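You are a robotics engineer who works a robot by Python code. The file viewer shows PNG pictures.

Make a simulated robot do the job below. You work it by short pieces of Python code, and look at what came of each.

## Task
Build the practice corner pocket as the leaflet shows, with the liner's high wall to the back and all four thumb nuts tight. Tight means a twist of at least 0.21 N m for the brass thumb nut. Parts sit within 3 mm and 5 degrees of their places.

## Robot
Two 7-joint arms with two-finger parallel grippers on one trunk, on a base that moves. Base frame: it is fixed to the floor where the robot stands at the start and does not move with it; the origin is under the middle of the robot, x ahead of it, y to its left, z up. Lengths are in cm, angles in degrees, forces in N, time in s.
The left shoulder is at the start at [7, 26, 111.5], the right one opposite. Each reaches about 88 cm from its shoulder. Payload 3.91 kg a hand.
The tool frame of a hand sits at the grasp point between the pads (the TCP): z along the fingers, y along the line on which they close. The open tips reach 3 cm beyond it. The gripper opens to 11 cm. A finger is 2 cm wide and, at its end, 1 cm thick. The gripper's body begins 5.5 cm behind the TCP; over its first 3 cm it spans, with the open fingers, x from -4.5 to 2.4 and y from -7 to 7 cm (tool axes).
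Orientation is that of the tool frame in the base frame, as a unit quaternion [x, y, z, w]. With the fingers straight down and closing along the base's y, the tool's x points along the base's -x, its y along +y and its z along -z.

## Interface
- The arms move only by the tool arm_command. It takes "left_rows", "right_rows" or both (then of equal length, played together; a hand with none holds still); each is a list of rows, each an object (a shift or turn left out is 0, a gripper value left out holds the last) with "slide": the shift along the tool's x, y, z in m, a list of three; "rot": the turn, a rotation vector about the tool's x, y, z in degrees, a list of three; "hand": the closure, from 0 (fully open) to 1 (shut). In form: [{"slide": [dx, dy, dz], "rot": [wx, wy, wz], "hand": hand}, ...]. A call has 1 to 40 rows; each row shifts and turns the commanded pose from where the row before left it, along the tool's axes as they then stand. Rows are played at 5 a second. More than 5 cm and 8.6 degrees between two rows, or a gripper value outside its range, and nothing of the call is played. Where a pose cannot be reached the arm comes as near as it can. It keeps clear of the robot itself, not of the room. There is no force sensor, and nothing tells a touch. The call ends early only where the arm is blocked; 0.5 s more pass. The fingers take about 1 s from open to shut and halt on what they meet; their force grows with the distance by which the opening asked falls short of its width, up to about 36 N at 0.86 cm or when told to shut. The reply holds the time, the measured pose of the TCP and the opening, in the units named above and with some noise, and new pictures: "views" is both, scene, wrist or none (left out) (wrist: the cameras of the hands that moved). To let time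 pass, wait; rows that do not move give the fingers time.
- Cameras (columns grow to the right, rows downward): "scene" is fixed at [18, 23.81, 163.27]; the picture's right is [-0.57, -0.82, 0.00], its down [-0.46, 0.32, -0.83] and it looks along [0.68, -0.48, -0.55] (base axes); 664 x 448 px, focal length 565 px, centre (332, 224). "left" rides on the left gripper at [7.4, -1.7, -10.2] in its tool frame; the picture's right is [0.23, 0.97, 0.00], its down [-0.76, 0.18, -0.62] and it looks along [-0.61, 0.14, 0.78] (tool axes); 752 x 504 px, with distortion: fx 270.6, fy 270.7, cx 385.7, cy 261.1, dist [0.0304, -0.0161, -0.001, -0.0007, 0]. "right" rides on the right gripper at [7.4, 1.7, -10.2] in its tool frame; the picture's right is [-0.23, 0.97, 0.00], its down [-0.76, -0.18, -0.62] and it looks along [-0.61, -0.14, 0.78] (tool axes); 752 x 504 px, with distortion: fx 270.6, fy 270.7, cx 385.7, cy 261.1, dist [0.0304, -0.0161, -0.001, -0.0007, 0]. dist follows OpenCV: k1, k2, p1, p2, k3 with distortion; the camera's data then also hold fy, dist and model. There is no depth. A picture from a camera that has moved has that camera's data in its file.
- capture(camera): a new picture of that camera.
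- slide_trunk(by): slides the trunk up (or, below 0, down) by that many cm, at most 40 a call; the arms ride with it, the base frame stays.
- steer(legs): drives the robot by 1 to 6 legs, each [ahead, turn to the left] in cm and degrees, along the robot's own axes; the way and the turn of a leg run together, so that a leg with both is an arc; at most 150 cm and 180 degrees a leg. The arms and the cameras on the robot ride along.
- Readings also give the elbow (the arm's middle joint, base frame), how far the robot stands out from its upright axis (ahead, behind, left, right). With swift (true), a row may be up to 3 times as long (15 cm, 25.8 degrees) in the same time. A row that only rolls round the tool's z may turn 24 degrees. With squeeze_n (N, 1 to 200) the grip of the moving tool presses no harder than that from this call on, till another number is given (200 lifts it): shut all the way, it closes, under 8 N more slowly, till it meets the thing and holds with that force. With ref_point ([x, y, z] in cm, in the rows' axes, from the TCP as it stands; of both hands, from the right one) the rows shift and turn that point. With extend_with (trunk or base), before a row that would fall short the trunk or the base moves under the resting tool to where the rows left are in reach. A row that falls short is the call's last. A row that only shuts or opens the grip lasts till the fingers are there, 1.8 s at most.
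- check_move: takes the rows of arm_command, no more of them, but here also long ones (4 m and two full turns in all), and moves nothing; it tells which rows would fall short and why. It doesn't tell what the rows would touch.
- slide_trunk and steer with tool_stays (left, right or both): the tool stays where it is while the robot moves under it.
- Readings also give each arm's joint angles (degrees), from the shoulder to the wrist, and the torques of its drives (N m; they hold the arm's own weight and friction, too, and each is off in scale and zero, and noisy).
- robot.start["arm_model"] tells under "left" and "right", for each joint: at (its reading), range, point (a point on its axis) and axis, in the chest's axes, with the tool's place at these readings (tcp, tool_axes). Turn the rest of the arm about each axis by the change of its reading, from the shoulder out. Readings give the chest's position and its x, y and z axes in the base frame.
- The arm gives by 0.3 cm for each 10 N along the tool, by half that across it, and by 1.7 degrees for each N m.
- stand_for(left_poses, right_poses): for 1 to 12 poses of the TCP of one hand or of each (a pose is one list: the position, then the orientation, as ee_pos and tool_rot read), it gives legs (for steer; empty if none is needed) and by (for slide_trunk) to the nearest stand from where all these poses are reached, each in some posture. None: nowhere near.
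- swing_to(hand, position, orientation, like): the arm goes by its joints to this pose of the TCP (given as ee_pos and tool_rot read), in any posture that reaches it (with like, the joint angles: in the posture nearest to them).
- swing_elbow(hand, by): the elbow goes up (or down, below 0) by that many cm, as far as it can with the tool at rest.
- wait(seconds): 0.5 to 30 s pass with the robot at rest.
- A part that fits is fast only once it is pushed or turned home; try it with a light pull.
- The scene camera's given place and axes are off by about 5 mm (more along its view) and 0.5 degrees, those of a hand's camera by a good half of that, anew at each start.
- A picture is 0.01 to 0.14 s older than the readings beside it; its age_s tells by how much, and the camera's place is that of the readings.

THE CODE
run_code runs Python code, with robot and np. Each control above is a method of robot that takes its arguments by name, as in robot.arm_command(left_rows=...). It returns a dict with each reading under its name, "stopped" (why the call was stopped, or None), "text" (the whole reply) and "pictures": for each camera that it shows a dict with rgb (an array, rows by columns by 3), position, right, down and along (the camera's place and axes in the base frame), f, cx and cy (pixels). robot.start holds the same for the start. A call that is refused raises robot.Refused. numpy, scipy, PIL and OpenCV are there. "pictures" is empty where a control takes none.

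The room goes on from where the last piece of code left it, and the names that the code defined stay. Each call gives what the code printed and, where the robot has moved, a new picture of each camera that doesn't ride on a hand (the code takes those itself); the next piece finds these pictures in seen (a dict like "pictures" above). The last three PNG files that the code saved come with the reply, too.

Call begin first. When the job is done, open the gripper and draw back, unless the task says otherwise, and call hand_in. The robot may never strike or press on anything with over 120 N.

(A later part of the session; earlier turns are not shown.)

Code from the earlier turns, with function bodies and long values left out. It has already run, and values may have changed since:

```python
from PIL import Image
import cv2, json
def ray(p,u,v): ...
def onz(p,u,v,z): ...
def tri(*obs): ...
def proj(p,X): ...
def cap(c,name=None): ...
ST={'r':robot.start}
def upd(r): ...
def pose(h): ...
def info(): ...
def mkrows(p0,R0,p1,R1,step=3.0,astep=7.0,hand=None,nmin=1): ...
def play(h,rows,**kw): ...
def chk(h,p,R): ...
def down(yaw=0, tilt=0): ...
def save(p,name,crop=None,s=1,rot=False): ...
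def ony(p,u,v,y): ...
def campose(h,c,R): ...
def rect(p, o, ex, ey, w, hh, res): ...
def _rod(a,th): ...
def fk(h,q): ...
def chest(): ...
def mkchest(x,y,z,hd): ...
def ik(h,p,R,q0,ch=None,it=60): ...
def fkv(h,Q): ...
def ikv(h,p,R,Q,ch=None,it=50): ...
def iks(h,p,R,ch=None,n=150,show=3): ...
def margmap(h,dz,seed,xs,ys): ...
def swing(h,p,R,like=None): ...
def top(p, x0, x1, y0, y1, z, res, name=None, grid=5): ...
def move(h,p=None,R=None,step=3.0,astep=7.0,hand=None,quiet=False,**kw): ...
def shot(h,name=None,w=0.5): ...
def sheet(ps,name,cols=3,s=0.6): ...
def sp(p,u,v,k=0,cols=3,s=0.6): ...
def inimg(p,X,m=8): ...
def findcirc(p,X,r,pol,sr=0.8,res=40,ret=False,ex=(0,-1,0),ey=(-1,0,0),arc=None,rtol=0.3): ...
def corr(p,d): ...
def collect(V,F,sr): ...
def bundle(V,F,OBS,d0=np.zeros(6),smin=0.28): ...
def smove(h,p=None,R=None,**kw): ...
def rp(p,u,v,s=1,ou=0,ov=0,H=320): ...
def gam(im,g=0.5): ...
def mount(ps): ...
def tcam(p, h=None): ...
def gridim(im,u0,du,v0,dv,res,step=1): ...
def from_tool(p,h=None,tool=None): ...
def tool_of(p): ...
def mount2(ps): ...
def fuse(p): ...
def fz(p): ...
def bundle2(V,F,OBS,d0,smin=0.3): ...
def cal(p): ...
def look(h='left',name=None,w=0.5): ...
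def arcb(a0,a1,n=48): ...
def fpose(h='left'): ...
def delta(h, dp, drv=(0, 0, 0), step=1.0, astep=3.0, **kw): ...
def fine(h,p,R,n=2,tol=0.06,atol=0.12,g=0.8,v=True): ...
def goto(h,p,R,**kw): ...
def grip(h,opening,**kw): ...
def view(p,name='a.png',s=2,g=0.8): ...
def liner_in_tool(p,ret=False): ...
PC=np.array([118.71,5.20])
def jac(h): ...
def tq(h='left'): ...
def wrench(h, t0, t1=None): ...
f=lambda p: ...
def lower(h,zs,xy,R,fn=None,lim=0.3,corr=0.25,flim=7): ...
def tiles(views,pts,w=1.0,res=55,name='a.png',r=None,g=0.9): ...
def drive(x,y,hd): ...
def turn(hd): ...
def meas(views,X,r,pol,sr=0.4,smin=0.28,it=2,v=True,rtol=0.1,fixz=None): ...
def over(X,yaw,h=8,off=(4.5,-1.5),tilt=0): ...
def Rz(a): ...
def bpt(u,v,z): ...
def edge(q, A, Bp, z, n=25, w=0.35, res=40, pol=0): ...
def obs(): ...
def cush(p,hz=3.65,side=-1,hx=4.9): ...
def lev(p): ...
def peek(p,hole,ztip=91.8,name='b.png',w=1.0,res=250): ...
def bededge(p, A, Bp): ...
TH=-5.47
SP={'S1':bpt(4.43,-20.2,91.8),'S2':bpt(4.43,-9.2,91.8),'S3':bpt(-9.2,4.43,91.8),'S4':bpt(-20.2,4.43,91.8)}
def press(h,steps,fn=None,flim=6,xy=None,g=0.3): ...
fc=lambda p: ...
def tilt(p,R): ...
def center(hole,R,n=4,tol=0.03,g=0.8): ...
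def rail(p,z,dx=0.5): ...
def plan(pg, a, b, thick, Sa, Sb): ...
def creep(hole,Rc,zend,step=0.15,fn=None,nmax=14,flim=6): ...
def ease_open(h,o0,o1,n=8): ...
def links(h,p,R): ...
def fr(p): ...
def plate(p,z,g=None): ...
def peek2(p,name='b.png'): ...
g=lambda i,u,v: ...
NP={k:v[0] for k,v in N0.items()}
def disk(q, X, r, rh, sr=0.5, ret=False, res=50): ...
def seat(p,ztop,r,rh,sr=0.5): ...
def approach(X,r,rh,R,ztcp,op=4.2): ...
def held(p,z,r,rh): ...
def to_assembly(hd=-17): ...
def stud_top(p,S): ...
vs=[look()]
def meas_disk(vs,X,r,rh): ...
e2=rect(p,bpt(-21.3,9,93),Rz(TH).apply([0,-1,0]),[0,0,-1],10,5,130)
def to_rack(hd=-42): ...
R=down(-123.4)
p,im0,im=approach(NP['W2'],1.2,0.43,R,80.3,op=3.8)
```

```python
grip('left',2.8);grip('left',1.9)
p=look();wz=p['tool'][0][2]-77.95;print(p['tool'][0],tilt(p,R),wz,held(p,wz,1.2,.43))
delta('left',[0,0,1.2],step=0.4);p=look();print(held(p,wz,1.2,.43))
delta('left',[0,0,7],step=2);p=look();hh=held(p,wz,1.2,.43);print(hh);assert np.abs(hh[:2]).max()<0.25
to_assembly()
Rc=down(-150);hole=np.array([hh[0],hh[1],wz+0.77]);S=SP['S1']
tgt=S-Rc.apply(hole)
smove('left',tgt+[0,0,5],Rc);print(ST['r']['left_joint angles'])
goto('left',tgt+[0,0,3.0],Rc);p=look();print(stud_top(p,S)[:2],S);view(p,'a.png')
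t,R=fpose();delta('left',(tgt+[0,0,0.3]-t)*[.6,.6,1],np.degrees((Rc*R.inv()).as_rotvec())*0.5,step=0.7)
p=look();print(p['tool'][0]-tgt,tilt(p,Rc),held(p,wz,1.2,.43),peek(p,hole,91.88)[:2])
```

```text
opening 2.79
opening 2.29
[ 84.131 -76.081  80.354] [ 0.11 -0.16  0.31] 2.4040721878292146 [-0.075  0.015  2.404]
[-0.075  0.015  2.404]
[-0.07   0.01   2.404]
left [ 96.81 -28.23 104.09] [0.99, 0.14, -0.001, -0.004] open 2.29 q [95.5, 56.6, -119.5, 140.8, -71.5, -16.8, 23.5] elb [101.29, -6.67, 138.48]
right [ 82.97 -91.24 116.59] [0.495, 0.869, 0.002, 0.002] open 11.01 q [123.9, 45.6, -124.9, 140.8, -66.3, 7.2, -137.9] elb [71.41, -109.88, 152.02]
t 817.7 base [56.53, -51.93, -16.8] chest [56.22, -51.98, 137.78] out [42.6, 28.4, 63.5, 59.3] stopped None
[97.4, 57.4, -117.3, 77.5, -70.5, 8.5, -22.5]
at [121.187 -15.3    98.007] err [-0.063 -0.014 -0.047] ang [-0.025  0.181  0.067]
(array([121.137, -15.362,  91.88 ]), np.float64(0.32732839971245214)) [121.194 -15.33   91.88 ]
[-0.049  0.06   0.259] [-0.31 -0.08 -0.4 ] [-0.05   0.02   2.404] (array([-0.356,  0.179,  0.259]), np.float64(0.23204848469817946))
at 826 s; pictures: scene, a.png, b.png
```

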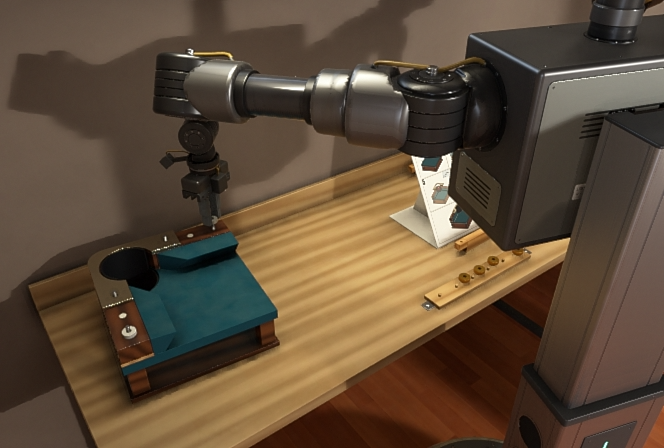

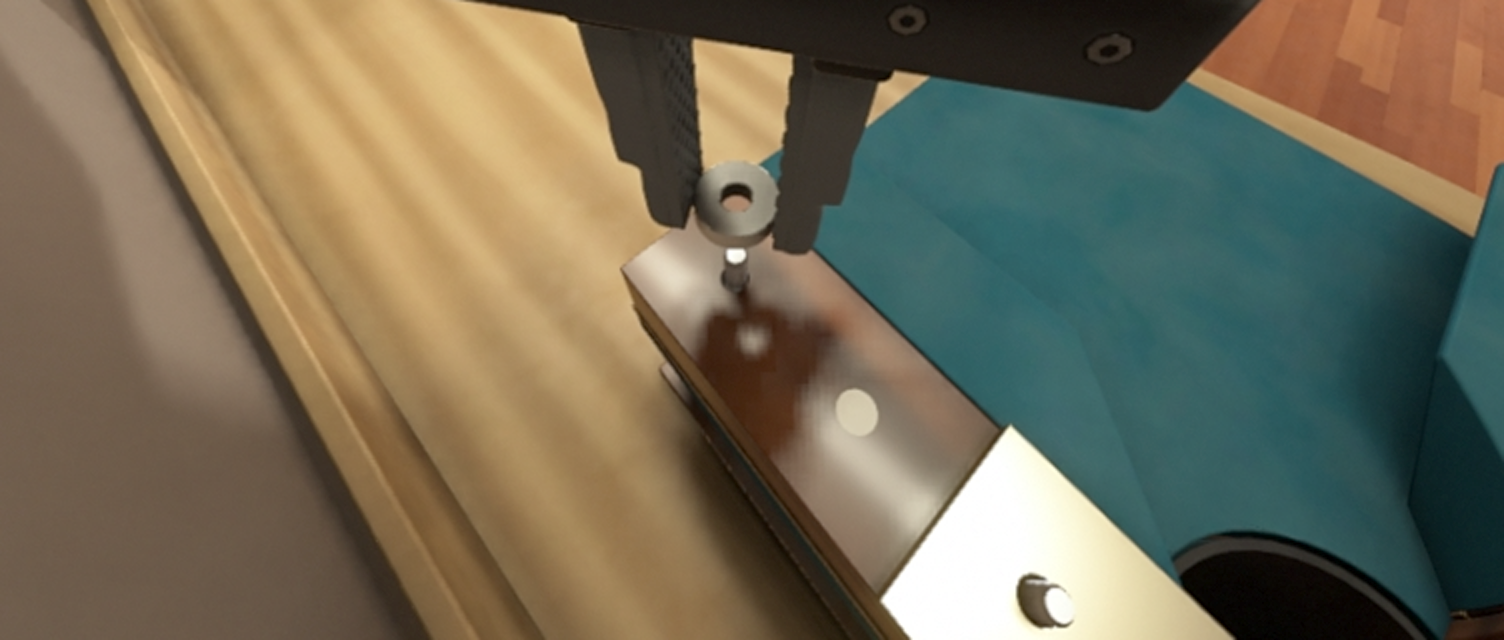

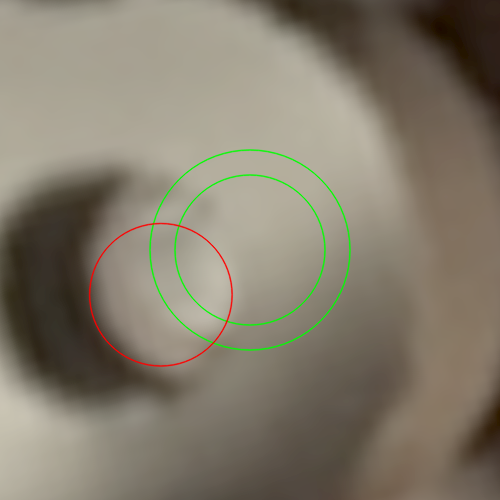

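```python
delta('left',lev(p)[2]@[-0.02,0.07,0]);p=look();t0=tq();print(p['tool'][0]-tgt)
ims=[];ok=True
for i in range(6):
    delta('left',[0,0,-0.2]);p=look(w=0);w=wrench('left',t0)
    d=peek(p,hole,91.88)[0];ims.append(np.array(Image.open('b.png')))
    print(p['tool'][0]-tgt,tilt(p,Rc),'W',w.round(1),d[:2],held(p,wz,1.2,.43))
    if w[2]<-5: ok=False;break
sheet(ims,'b.png',3,0.8)
if ok: p=press('left',[.3,.25,.15,.15,.12,.12,.12],lambda p:held(p,wz,1.2,.43),flim=4,xy=tgt[:2])
```

```text
[-0.004 -0.076  0.136]
[-0.052 -0.047  0.024] [-0.33 -0.11 -0.37] W [ 0.7 -0.3 -0.7  0.1  0.1 -0. ] [-0.23   0.012] [-0.045  0.035  2.404]
[-0.083 -0.098 -0.225] [-0.26 -0.06 -0.38] W [-0.9 -1.7 -0.  -0.  -0.1 -0. ] [-0.137  0.001] [-0.05   0.025  2.404]
[-0.096 -0.043 -0.384] [-0.32 -0.07 -0.4 ] W [ 1.3 -0.8 -1.   0.1  0.3  0. ] [-0.105 -0.01 ] [-0.045  0.03   2.404]
[-0.022 -0.126 -0.587] [-0.26 -0.08 -0.34] W [ 0.3 -2.1 -0.9 -0.1  0.1 -0. ] [-0.044 -0.006] [-0.07   0.045  2.404]
[-0.035  0.028 -0.788] [-0.32 -0.11 -0.34] W [-1.  -0.7 -0.4 -0.1 -0.4  0. ] [-0.044 -0.002] [-0.03   0.055  2.404]
[ 0.033 -0.119 -0.92 ] [-0.16 -0.06 -0.33] W [ 0.1 -2.7 -0.9  0.  -0.2  0. ] [-0.098 -0.019] [-0.035  0.045  2.404]
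[121.247 -15.374  93.741] lag -0.09 W [-0.9  2.5  0.3 -0.3 -0.3 -0. ] [-0.04   0.035  2.404]
[121.242 -15.407  93.497] lag -0.09 W [ 0.3  2.5  0.6 -0.1  0.1 -0. ] [-0.035  0.02   2.404]
[121.333 -15.308  93.334] lag -0.1 W [-4.7  4.  -1.1 -0.4 -0.8 -0. ] [-0.05   0.03   2.404]
[121.313 -15.303  93.329] lag 0.05 W [-1.3  3.3 -4.2 -0.4 -0.2 -0. ] [-0.045  0.03   2.404]
contact
at 833 s; pictures: scene, b.png
```

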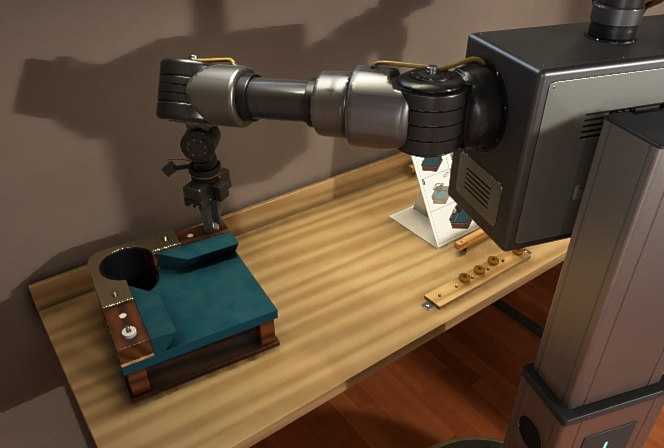

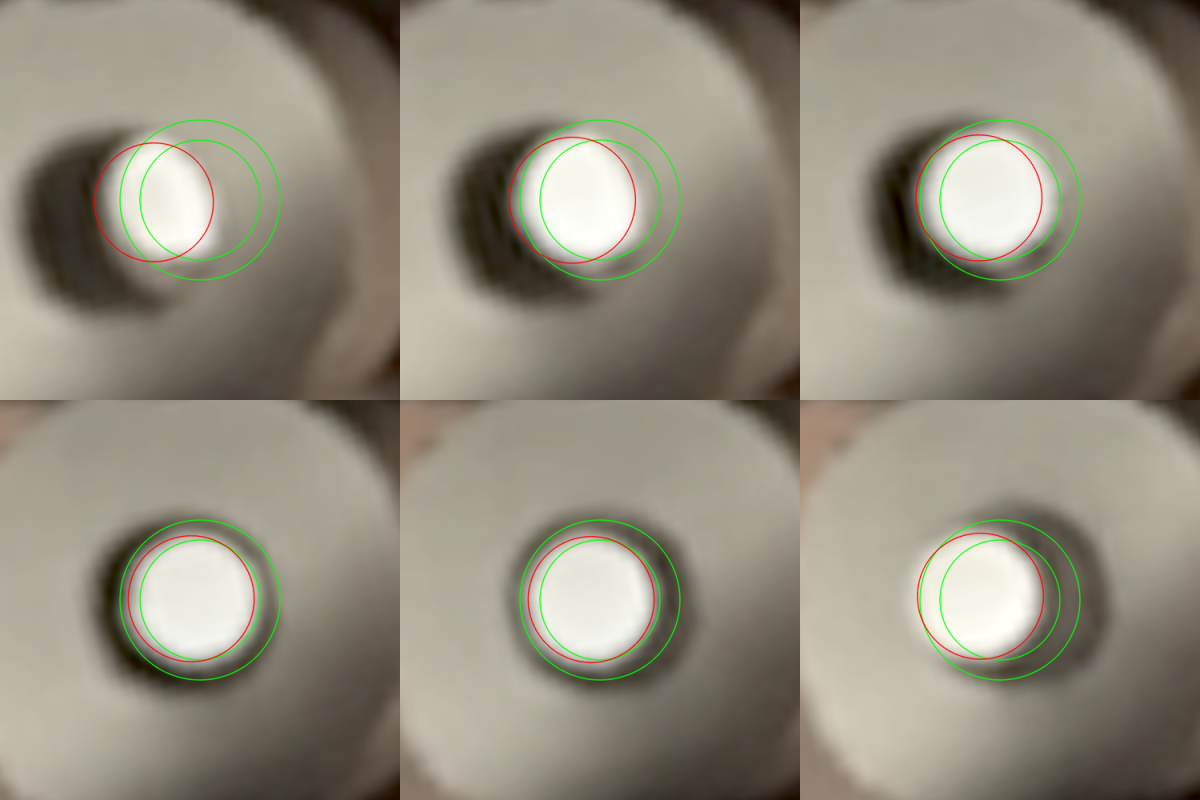

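```python
delta('left',[0,0,0.15]);grip('left',4.2);delta('left',[0,0,6],step=1.5);grip('left',9)
R=down(0,38);smove('left',[116,-16,102],down(-70));smove('left',[116,-16,102],down(0));smove('left',[116,-16,99.5],R);smove('left',[116,-16,95.8],R,step=1.5);p=look(name='side3');print(p['position'],p['q'])
view(p,'a.png')
e2=rect(p,bpt(3.23,-15,93),Rz(TH).apply([0,-1,0]),[0,0,-1],10,5,130)
Image.fromarray(gridim(gam(e2,.7),-15,-1,93,-1,130)).save('b.png');print(Rz(-TH).apply(p['position']-[*PC,0]))
```

```text
opening 4.21
opening 8.93
[103.746 -17.695  99.559] [79.7, 79.2, -114.3, 115.7, -26.8, -41.6, 122.9]
[-12.713 -24.217  99.559]
at 846 s; pictures: scene, a.png, b.png
```

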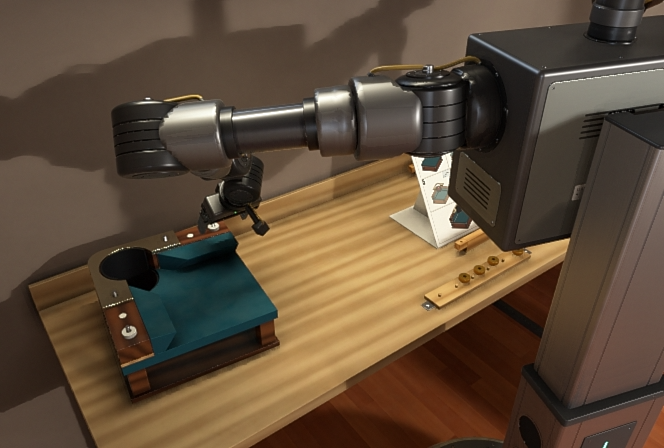

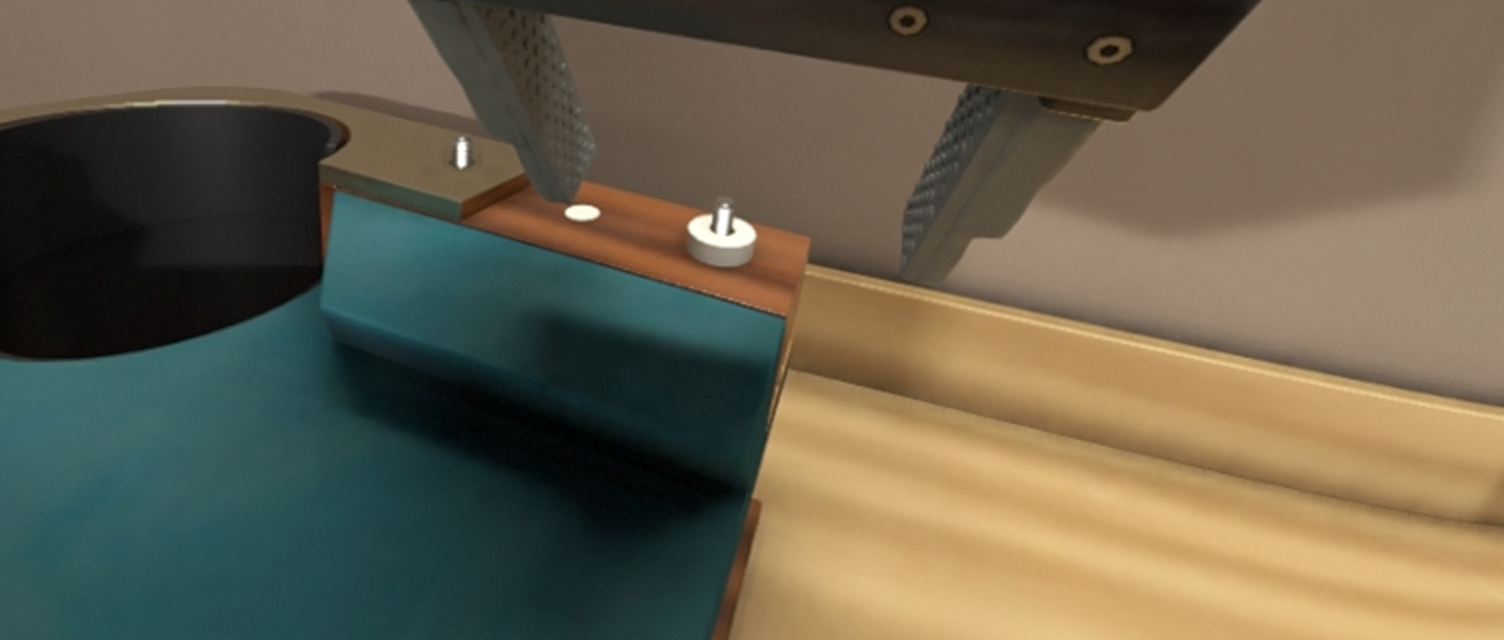

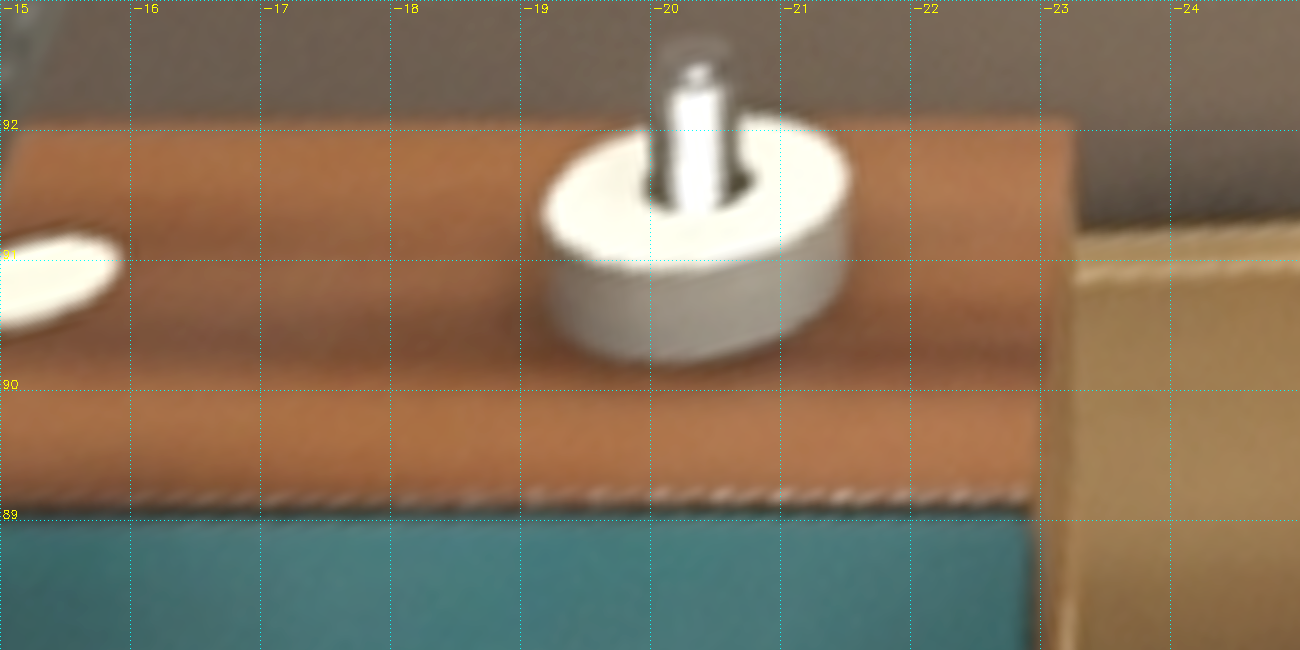

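```python
smove('left',[114,-16,101],R,step=2);smove('left',[112,-14,102],down(-20));print(ST['r']['left_joint angles'])
to_rack()
R=down(-180,42)
try:
    smove('left',[90,-64,90],down(-180));smove('left',[90,-64,90],R);smove('left',[89,-64,83],R,step=2)
except RuntimeError as e: print(e)
p=look(name='nutside');print(p['position'],p['q']);view(p,'a.png')
e2=rect(p,[85.25,-69,80],[0,1,0],[0,0,-1],10,4,140)
Image.fromarray(gridim(gam(e2,.7),-69,1,80,-1,140)).save('b.png')
```

```text
[97.3, 72.2, -108.0, 102.9, -78.7, -0.3, 117.3]
[102.6, 57.6, -115.9, 129.6, -74.5, -4.4, 16.8]
left [109.6  -50.11 108.58] [0.999, -0.038, 0.001, -0.003] open 8.93 q [102.5, 57.7, -115.7, 129.6, -74.6, -4.4, 16.9] elb [115.61, -28.58, 141.83]
right [ 64.33 -98.5  117.64] [0.668, 0.744, 0.001, 0.003] open 11.01 q [124.6, 45.7, -124.5, 140.9, -66.6, 8.2, -137.8] elb [45.91, -110.94, 152.91]
t 858.2 base [56.17, -51.94, -41.3] chest [56.36, -51.77, 138.47] out [46.1, 28.4, 64.1, 59.0] stopped None
[101.704 -62.358  85.923] [59.4, 25.2, -113.3, 83.2, -45.3, 18.3, 6.8]
at 866 s; pictures: scene, a.png, b.png
```

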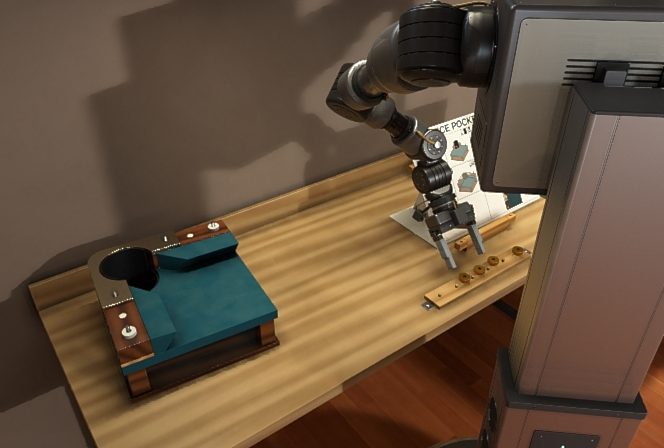

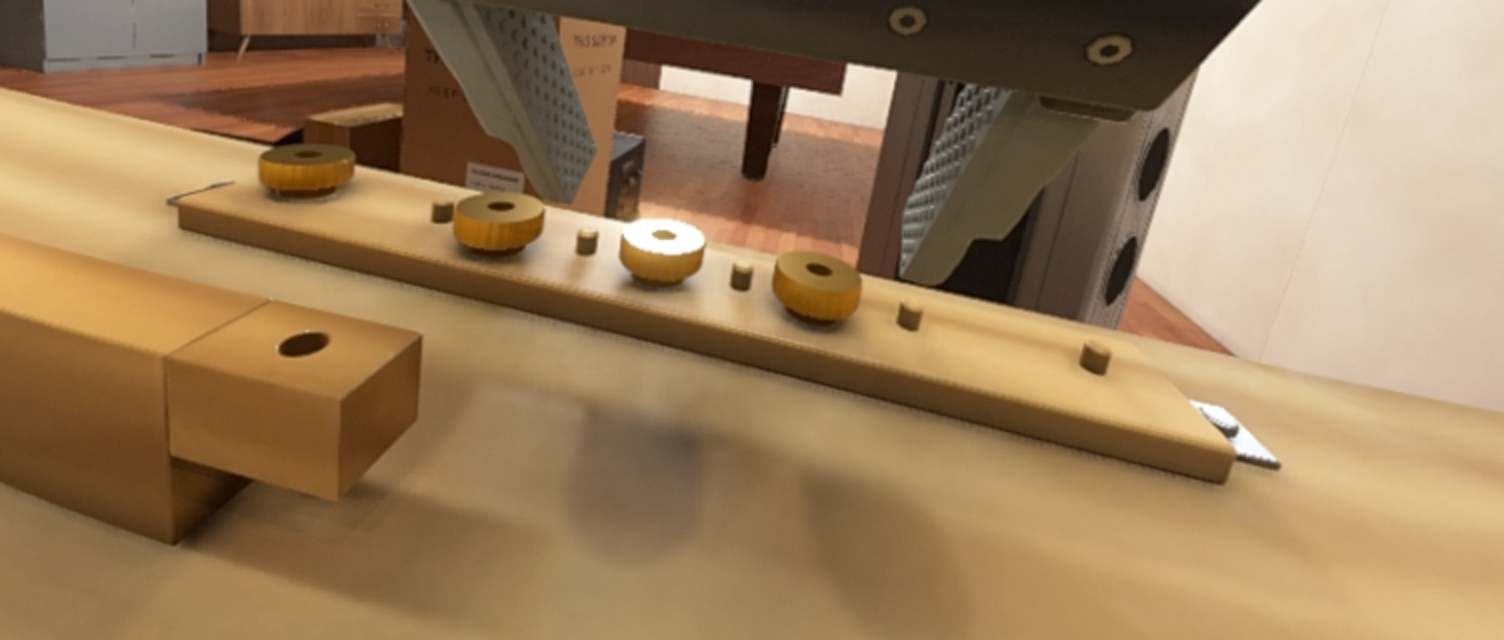

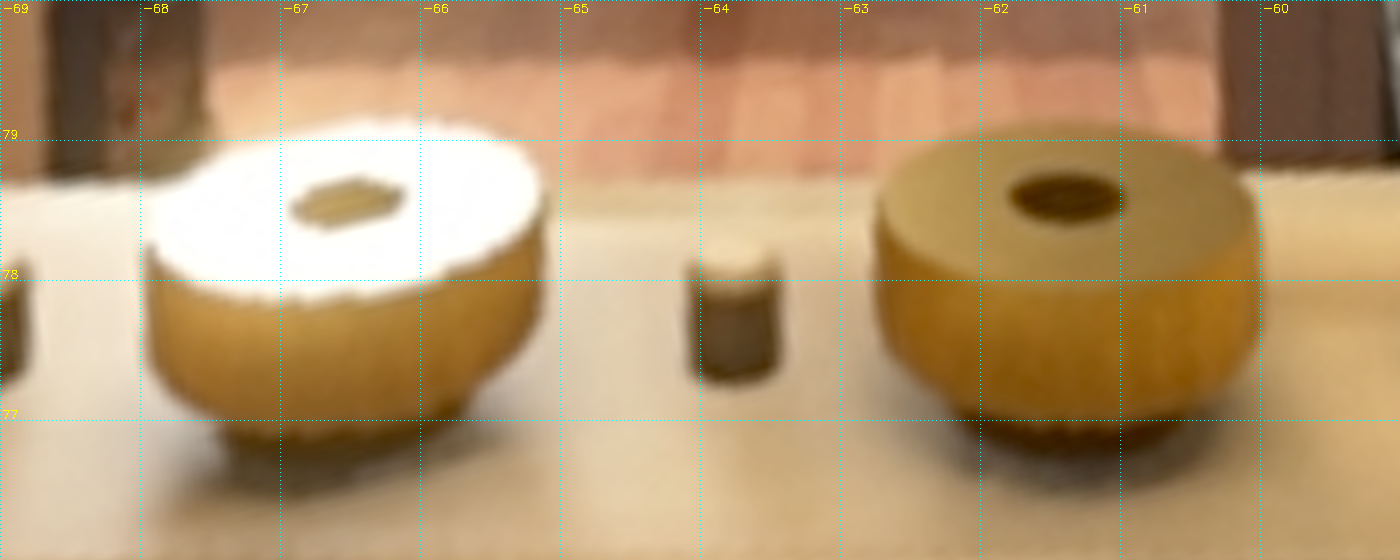

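```python
smove('left',[89,-63,90],R,step=2);smove('left',[88,-62,90],down(-180))
for k in ['N1','N2','N3','N4']: NP[k][2]=78.6
R=down(-270)
smove('left',[86,-62,89],down(-225))
p,im0,im=approach(NP['N1'],1.36,0.4,R,80.45,op=4.2);sheet([im0,im],'b.png',2,1.0);view(p,'a.png');print(p['q'])
```

```text
opening 4.23
at [ 85.112 -61.414  83.055] err [-0.125  0.008 -0.045] ang [-0.201  0.144  0.006]
above [0.1 0. ]
[ 85.309 -61.352  80.83 ] [0.06 0.04] [-0.03  0.11 -0.04]
[ 85.122 -61.564  80.565] [-0.12 -0.04] [-0.04  0.13 -0.01]
[ 85.238 -61.441  80.42 ] [-0.055  0.   ] [-0.12  0.12 -0.08]
[ 85.168 -61.378  80.421] [ 0.075 -0.005] [-0.11  0.11  0.  ]
[ 85.106 -61.434  80.466] [ 0.045 -0.07 ] [-0.15  0.12  0.  ]
[ 85.279 -61.338  80.56 ] [-0.01   0.065] [-0.12  0.13 -0.03]
[60.8, 10.7, -127.5, 103.8, -53.4, -37.5, -48.4]
at 882 s; pictures: scene, b.png, a.png
```

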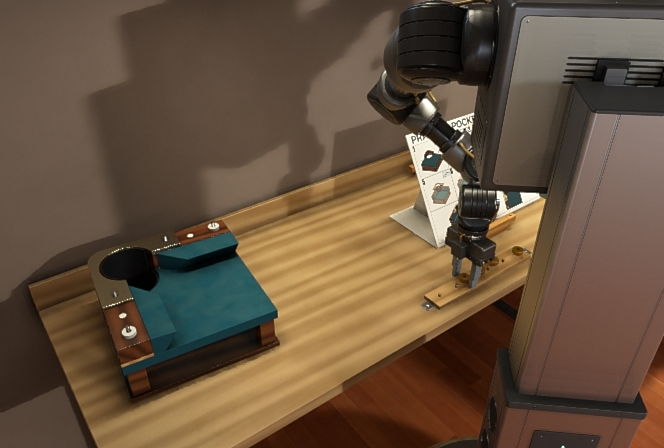

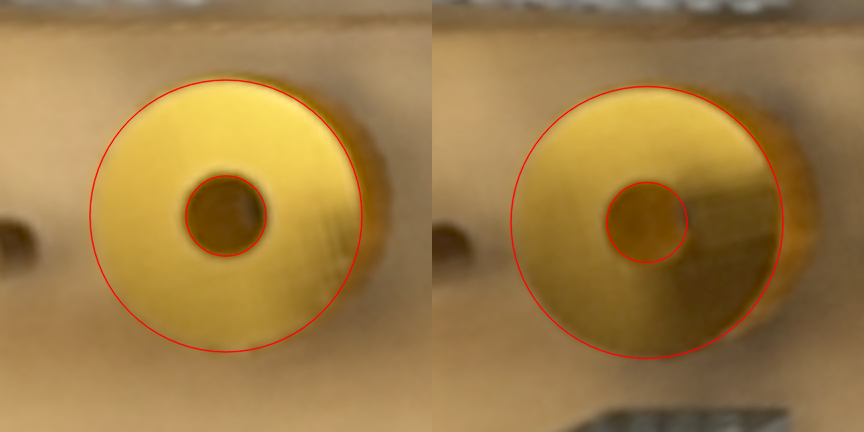

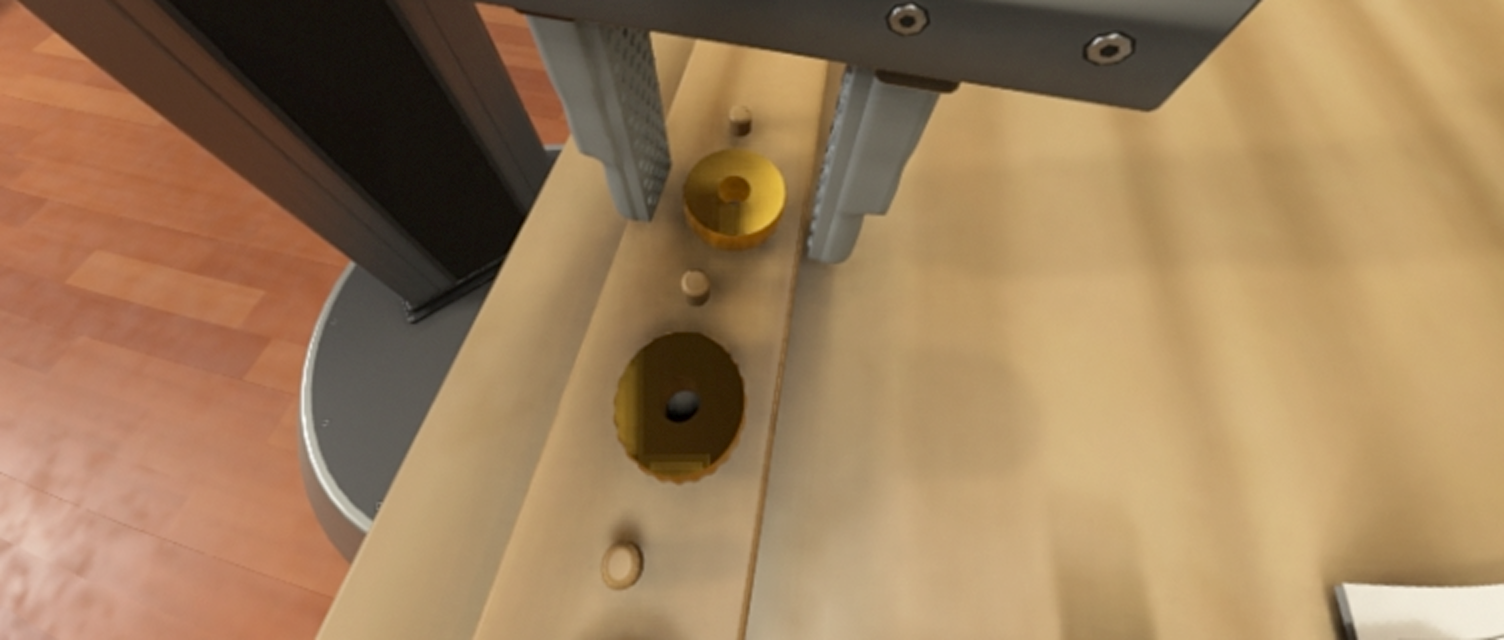

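```python
grip('left',3.1);grip('left',2.0)
p=look();nz=p['tool'][0][2]-78.6;print(p['tool'][0],tilt(p,R),nz,held(p,nz,1.36,.4))
delta('left',[0,0,1.2],step=0.4);p=look();print(held(p,nz,1.36,.4))
delta('left',[0,0,7],step=2);p=look();hh=held(p,nz,1.36,.4);print(hh);assert np.abs(hh[:2]).max()<0.25
to_assembly()
hole=np.array([hh[0],hh[1],nz+1.4]);S=SP['S1']
Rc=down(-150);tgt=S-Rc.apply(hole)
smove('left',tgt+[0,0,5],Rc)
Rc=down(-70);smove('left',R=Rc);Rc=down(15);tgt=S-Rc.apply(hole)
goto('left',tgt+[0,0,4.0],Rc);p=look();print(p['q']);C,s,im=stud_top(p,S);print(C,s,S);view(p,'a.png')
C2,s,im2=disk(p,[*S[:2],90.92],1.2,.43,0.3,True);print(C2);Image.fromarray(im2).save('b.png')
```

```text
opening 3.1
opening 2.66
[ 85.159 -61.369  80.343] [-0.04  0.09 -0.02] 1.7433890563138874 [-0.02  -0.005  1.743]
[-0.025  0.     1.743]
[0.02  0.02  1.743]
left [ 97.75 -29.6  104.19] [0.993, 0.119, 0.0, 0.0] open 2.66 q [95.4, 55.2, -120.0, 139.7, -70.4, -17.1, 22.0] elb [102.31, -8.65, 139.16]
right [ 82.62 -91.56 117.69] [0.502, 0.865, 0.002, 0.002] open 11.01 q [124.7, 45.7, -124.3, 140.9, -66.7, 8.4, -137.6] elb [70.28, -110.3, 152.68]
t 894.8 base [56.35, -51.88, -17.3] chest [56.29, -51.7, 138.32] out [42.6, 28.4, 63.2, 59.1] stopped None
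at [121.231 -15.238  99.037] err [0.012 0.107 0.013] ang [ 0.002  0.08  -0.139]
[91.3, 60.1, -107.9, 77.3, -73.8, 4.3, 140.3]
[121.196 -15.26   91.88 ] 0.19075767757773804 [121.194 -15.33   91.88 ]
[121.109 -15.265  90.92 ]
at 906 s; pictures: scene, a.png, b.png
```

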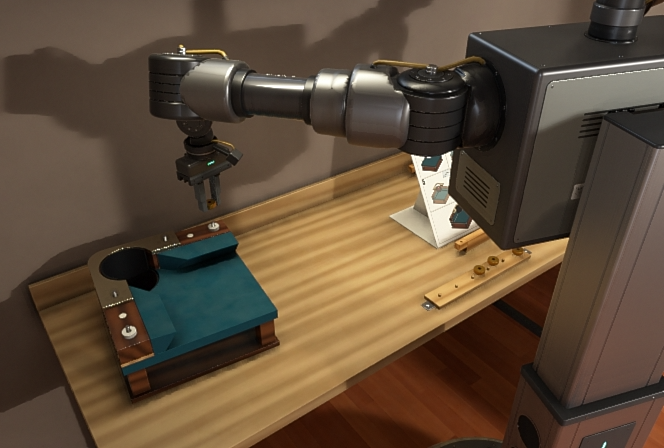

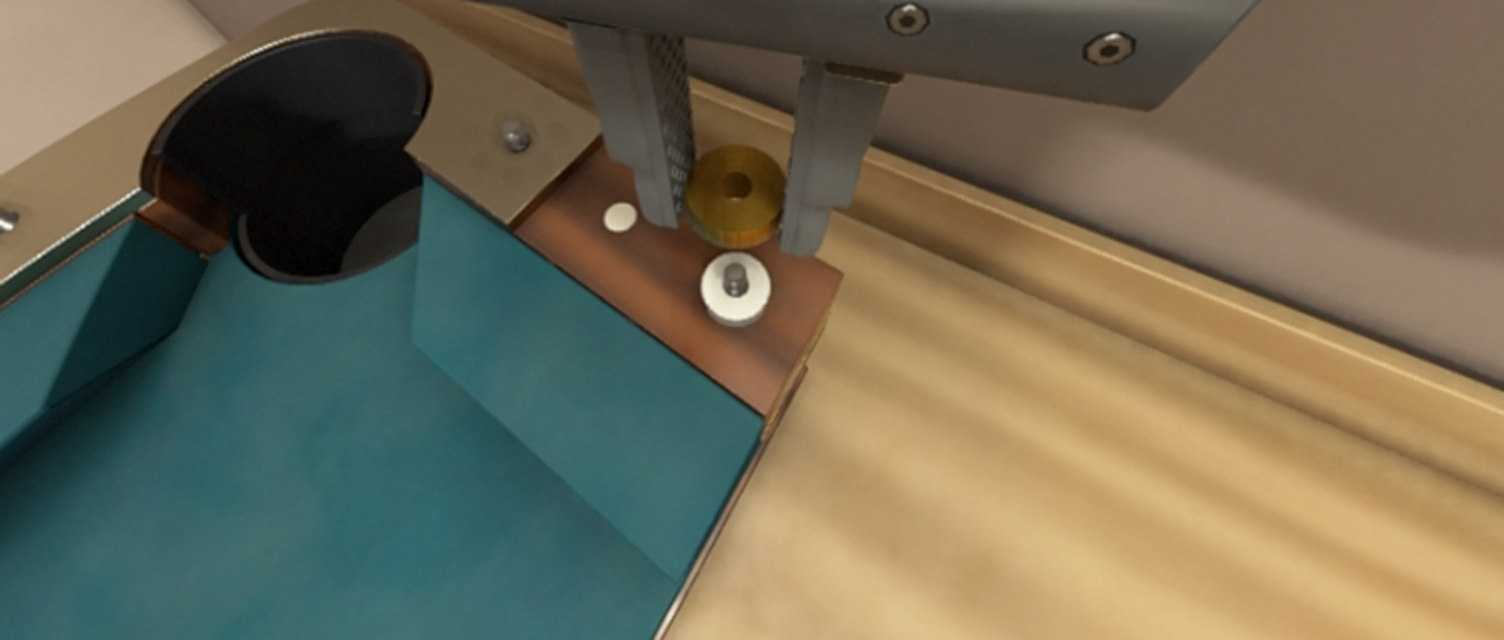

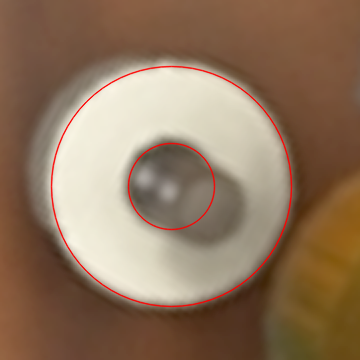

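```python
def near_arc(p,X,r,pol=0,half=55):
    a=p['position'][:2]-np.array(X)[:2];a0=np.degrees(np.arctan2(a[1],a[0]))
    return findcirc(p,X,r,pol,sr=0.25,res=60,ret=True,ex=(1,0,0),ey=(0,1,0),arc=np.linspace(a0-half,a0+half,40),rtol=0.001)
Wc0=C2.copy();S=np.array([121.18,-15.29,91.88]);tgt=S-Rc.apply(hole)
t,R=fpose();delta('left',(tgt+[0,0,1.2]-t)*[.6,.6,1],np.degrees((Rc*R.inv()).as_rotvec())*0.5,step=1)
t,R=fpose();delta('left',(tgt+[0,0,0.3]-t)*[.6,.6,1],np.degrees((Rc*R.inv()).as_rotvec())*0.5,step=0.5)
p=look();print(p['tool'][0]-tgt,tilt(p,Rc),held(p,nz,1.36,.4));C,r,s,im=near_arc(p,Wc0,1.2,1);print(C-Wc0,s)
Image.fromarray(cv2.resize(im,None,fx=2,fy=2)).save('b.png');save(p,'a.png',(300,140,470,280),6,True)
```

```text
[0.001 0.014 0.275] [-0.05  0.06  0.42] [0.035 0.03  1.743]
[-0.057 -0.04   0.   ] 0.3274379758635711
at 908 s; pictures: scene, b.png, a.png
```

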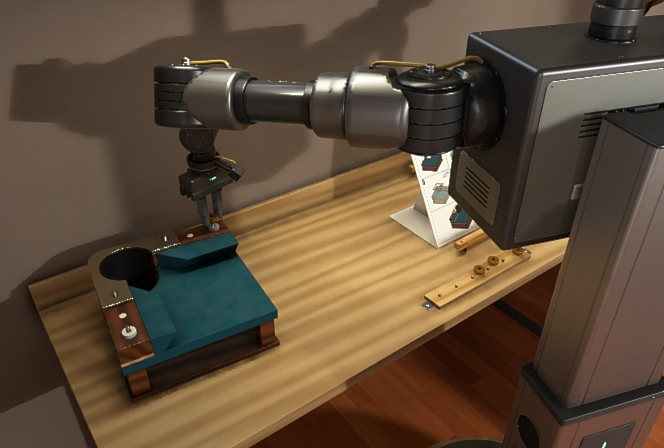

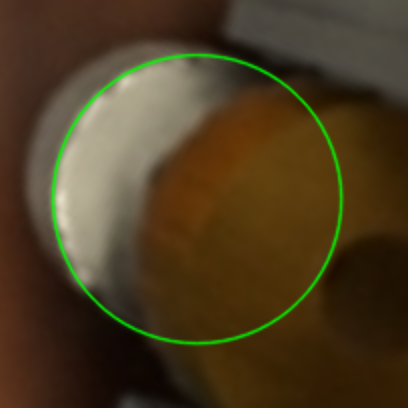

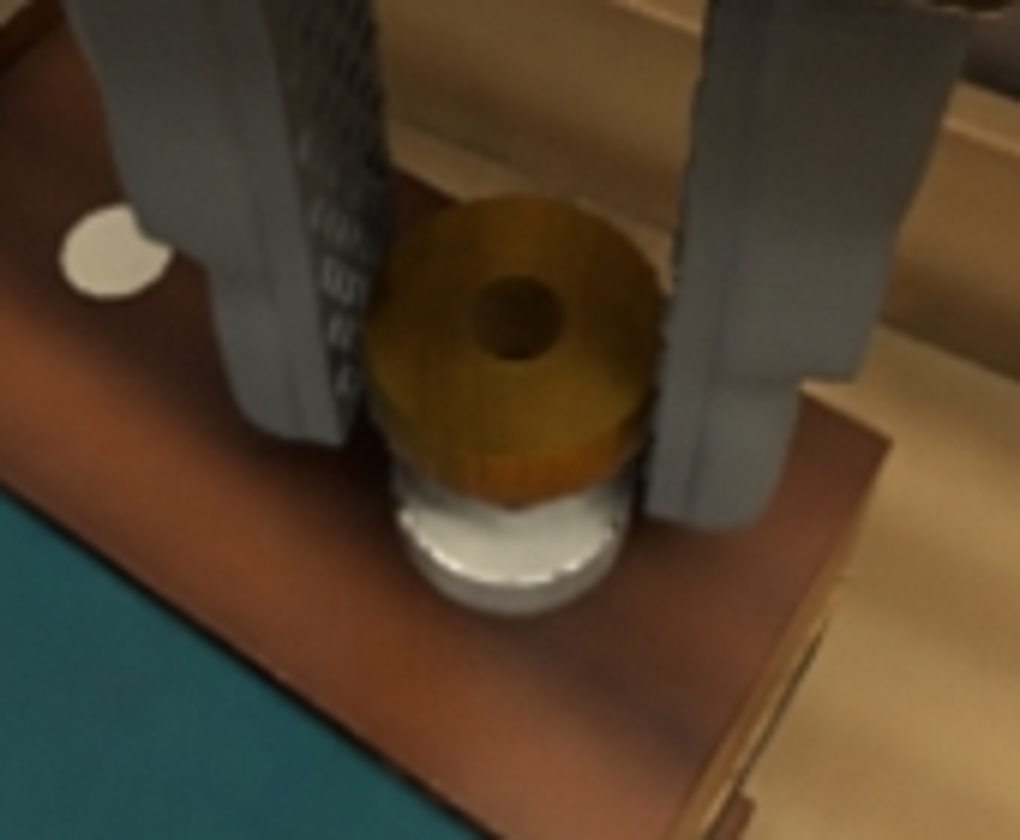

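```python
delta('left',[-0.04,-0.03,0])
fn=lambda p:(held(p,nz,1.36,.4)[:2],(near_arc(p,Wc0,1.2,1)[0]-Wc0+tgt*0)[:2].round(2),tq()[6])
p=press('left',[.15,.12,.12,.12,.12,.12,.12],fn,flim=4);print(p['tool'][0]-tgt)
```

```text
[121.2   -15.299  95.335] lag 0.07 W [ 5.3 -0.  -3.2  0.1  1.2 -0.1] (array([0.03 , 0.025]), array([ 0.11, -0.02]), np.float64(-0.12))
[121.137 -15.375  95.029] lag -0.12 W [ 0.7 -1.9 -2.6  0.2  0.3 -0. ] (array([0.025, 0.03 ]), array([ 0.01, -0.06]), np.float64(-0.08))
[121.146 -15.379  95.012] lag -0.01 W [ 5.3 -0.3 -3.2  0.1  1.3 -0. ] (array([0.025, 0.03 ]), array([ 0.01, -0.07]), np.float64(-0.09))
[121.195 -15.315  94.929] lag 0.03 W [ 1.6 -1.5 -1.8  0.  -0.  -0. ] (array([0.03, 0.04]), array([-0.21, -0.13]), np.float64(-0.08))
[121.225 -15.354  94.833] lag 0.05 W [ 7.7 -0.7 -2.6  0.2  1.8 -0. ] (array([0.025, 0.035]), array([-0.16, -0.2 ]), np.float64(-0.11))
[121.232 -15.353  94.815] lag 0.15 W [ 5.1 -0.8 -2.   0.   0.9 -0. ] (array([0.02, 0.03]), array([-0.16, -0.2 ]), np.float64(-0.09))
[121.246 -15.382  94.701] lag 0.16 W [ 1.1 -2.5 -3.5 -0.2  0.1 -0. ] (array([0.03, 0.03]), array([-0.11, -0.24]), np.float64(-0.08))
[ 0.042 -0.077 -0.322]
at 912 s; pictures: scene
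```

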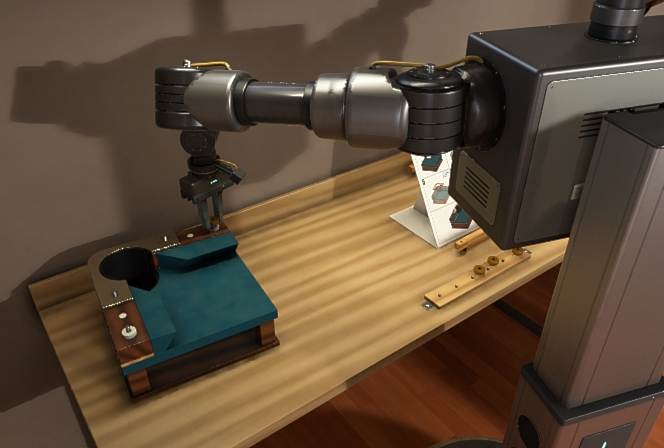

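```python
fn=lambda p:(held(p,nz,1.36,.4)[:2],tq()[6])
p=press('left',[.1,.1,.1,.1],fn,flim=3.5);print(p['tool'][0]-tgt);save(p,'a.png',(300,140,470,280),6,True)
```

```text
[121.249 -15.379  94.704] lag 0.1 W [ 1.5 -0.3 -0.1  0.2  0.7  0. ] (array([0.03 , 0.035]), np.float64(-0.07))
[121.242 -15.38   94.701] lag 0.2 W [ 2.1  0.1 -4.5 -0.1  0.7 -0. ] (array([0.03 , 0.025]), np.float64(-0.11))
contact
[ 0.038 -0.076 -0.323]
at 913 s; pictures: scene, a.png
```

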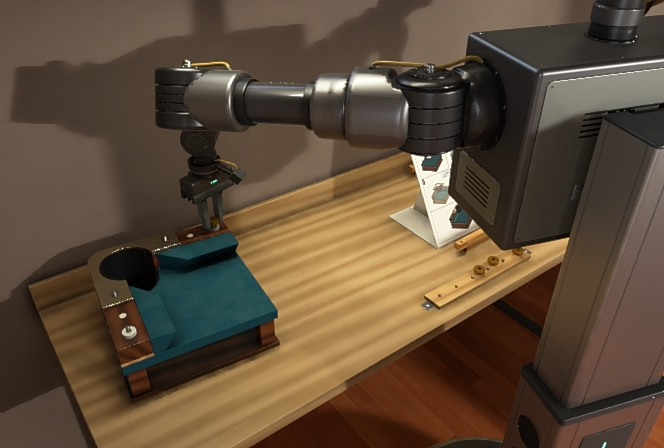

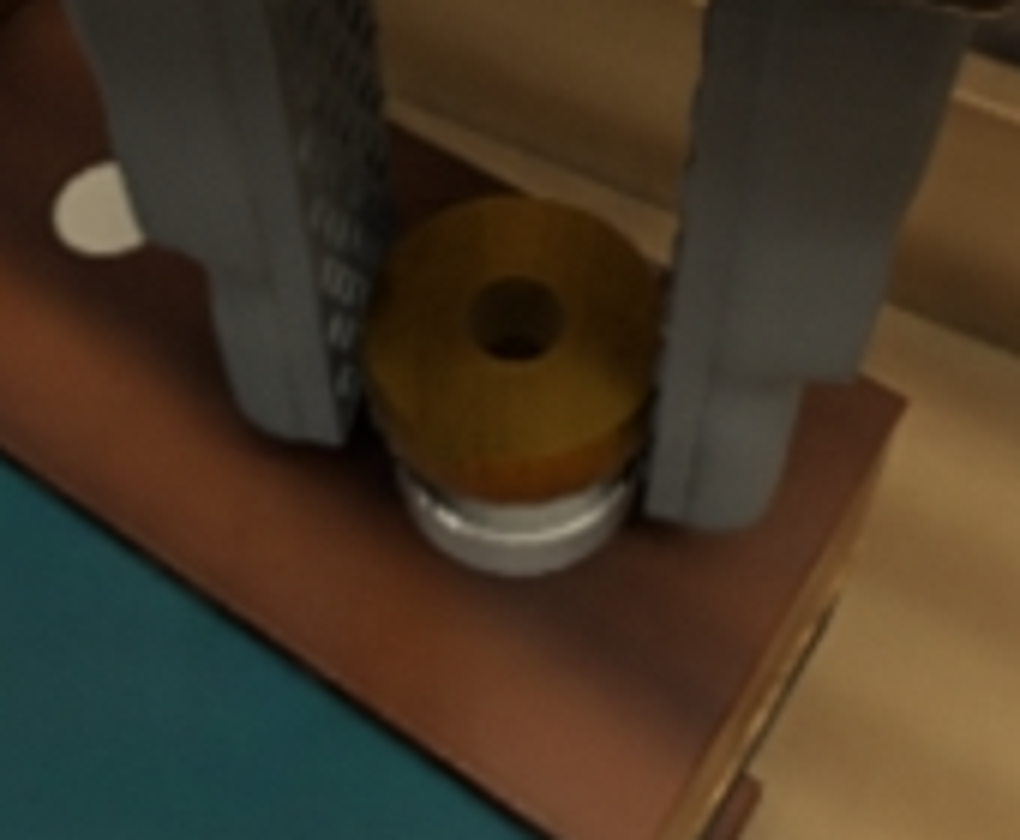

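```python
def roll(a,step=16.0,**kw):
    n=int(np.ceil(abs(a)/step-1e-9));return play('left',[{'rot':[0,0,a/n]} for i in range(n)],**kw)
def yaw_of(R): x=R.apply([-1,0,0]);return np.degrees(np.arctan2(x[1],x[0]))
def tilt_of(R): z=R.apply([0,0,-1]);return np.degrees([-z[1],z[0]])
t0=tq()
for i in range(6):
    roll(48,12);p=look(w=0);t,R=p['tool']
    print(t,'yaw',round(yaw_of(R),1),tilt_of(R).round(2),'q7',p['q'][6],'T',tq(),held(p,nz,1.36,.4)[:2],p['open'])
save(p,'a.png',(300,140,470,280),6,True)
```

```text
[121.173 -15.348  94.537] yaw -32.7 [ 0.08 -0.05] q7 95.1 T [16.58 -1.92  6.55 -0.14  0.86  0.61 -0.16] [-0.03  0.04] 2.49
[121.146 -15.123  94.516] yaw -80.7 [-0.04 -0.08] q7 48.8 T [17.64 -2.77  6.43  0.07  0.99  0.51 -0.09] [-0.06  0.04] 2.49
[121.192 -15.239  94.496] yaw -128.5 [ 0.23 -0.04] q7 2.3 T [17.5  -3.4   6.62 -0.09  0.76  0.77 -0.15] [-0.06  0.03] 2.49
[121.249 -15.298  94.515] yaw -176.7 [0.14 0.02] q7 -45.9 T [18.5  -1.86  6.43 -1.12  0.79  0.   -0.12] [-0.07  0.06] 2.49
[121.173 -15.302  94.517] yaw 135.3 [ 0.09 -0.06] q7 -95.2 T [18.24 -2.13  6.45 -0.81  0.61 -0.07 -0.15] [-0.015  0.045] 2.49
[121.147 -15.341  94.427] yaw 87.2 [ 0.07 -0.08] q7 -143.6 T [17.78 -1.64  6.35 -0.88  0.53  0.21 -0.17] [-0.05  0.06] 2.49
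at 920 s; pictures: scene, a.png
```

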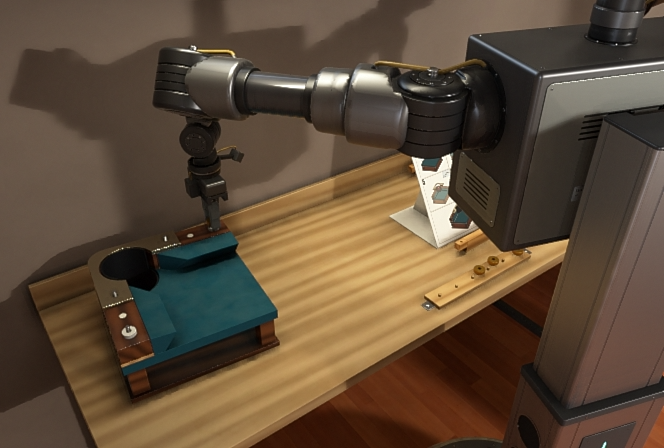

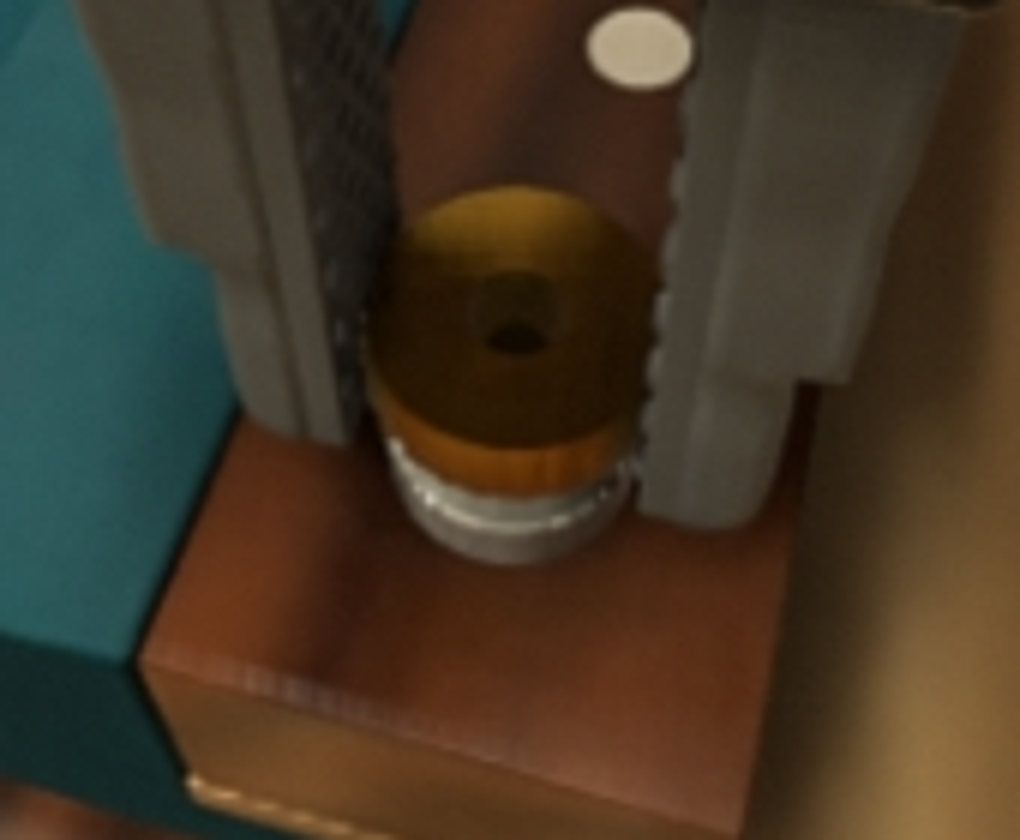

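```python
t0=tq()
for i in range(3):
    delta('left',[0,0,0.15]);p=look(w=0);print(p['tool'][0],wrench('left',t0).round(1),held(p,nz,1.36,.4)[:2])
```

```text
[121.15  -15.342  94.427] [-3.7  0.3  6.1 -0.  -1.3  0.1] [-0.05  0.06]
[121.139 -15.345  94.469] [-2.8  1.   9.1 -0.2 -0.9  0.1] [-0.04  0.08]
[121.14  -15.344  94.47 ] [-2.9 -0.5 11.  -0.1 -0.8  0.1] [-0.055  0.05 ]
at 922 s; pictures: scene
```

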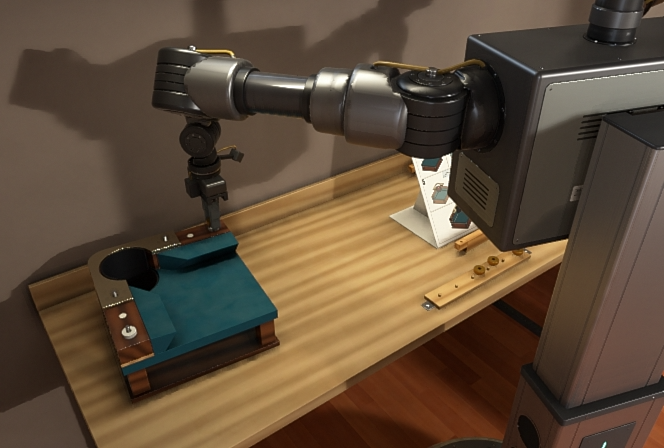

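```python
delta('left',[0,0,-0.35]);grip('left',4.2)
vs=[look()]
for i in range(3):
    roll(-100,20);vs.append(look(w=0));print(vs[-1]['tool'][0],vs[-1]['q'][6],tq()[6])
X,e=meas_disk(vs,[*S[:2],92.8],1.36,.4);print('nut top',X,e)
for v in vs: print(seat(v,X[2],1.36,.4)[0],v['tool'][0])
fr_=[]
for i in range(4):
    roll(6,6);fr_.append(tq()[6]);upd(robot.wait(seconds=0.5));fr_.append(tq()[6])
print('free cw',fr_);roll(-24,12);print(tq()[6],ST['r']['left_joint angles'])
```

```text
opening 4.21
[121.198 -15.413  94.482] -48.8 -0.13
[121.148 -15.375  94.522] 47.9 -0.11
[121.257 -15.432  94.355] 147.8 -0.13
nut top [121.163 -15.388  92.805] [0.007 0.026 0.014 0.016]
[-0.15   0.075] [121.233 -15.536  94.361]
[-0.03  0.  ] [121.198 -15.413  94.482]
[0.   0.02] [121.148 -15.375  94.522]
[0.07 0.1 ] [121.257 -15.432  94.355]
free cw [np.float64(-0.12), np.float64(-0.05), np.float64(-0.09), np.float64(-0.06), np.float64(-0.06), np.float64(-0.03), np.float64(-0.09), np.float64(-0.04)]
-0.14 [77.0, 59.5, -91.5, 72.4, -75.7, -2.2, 147.5]
at 934 s; pictures: scene
```

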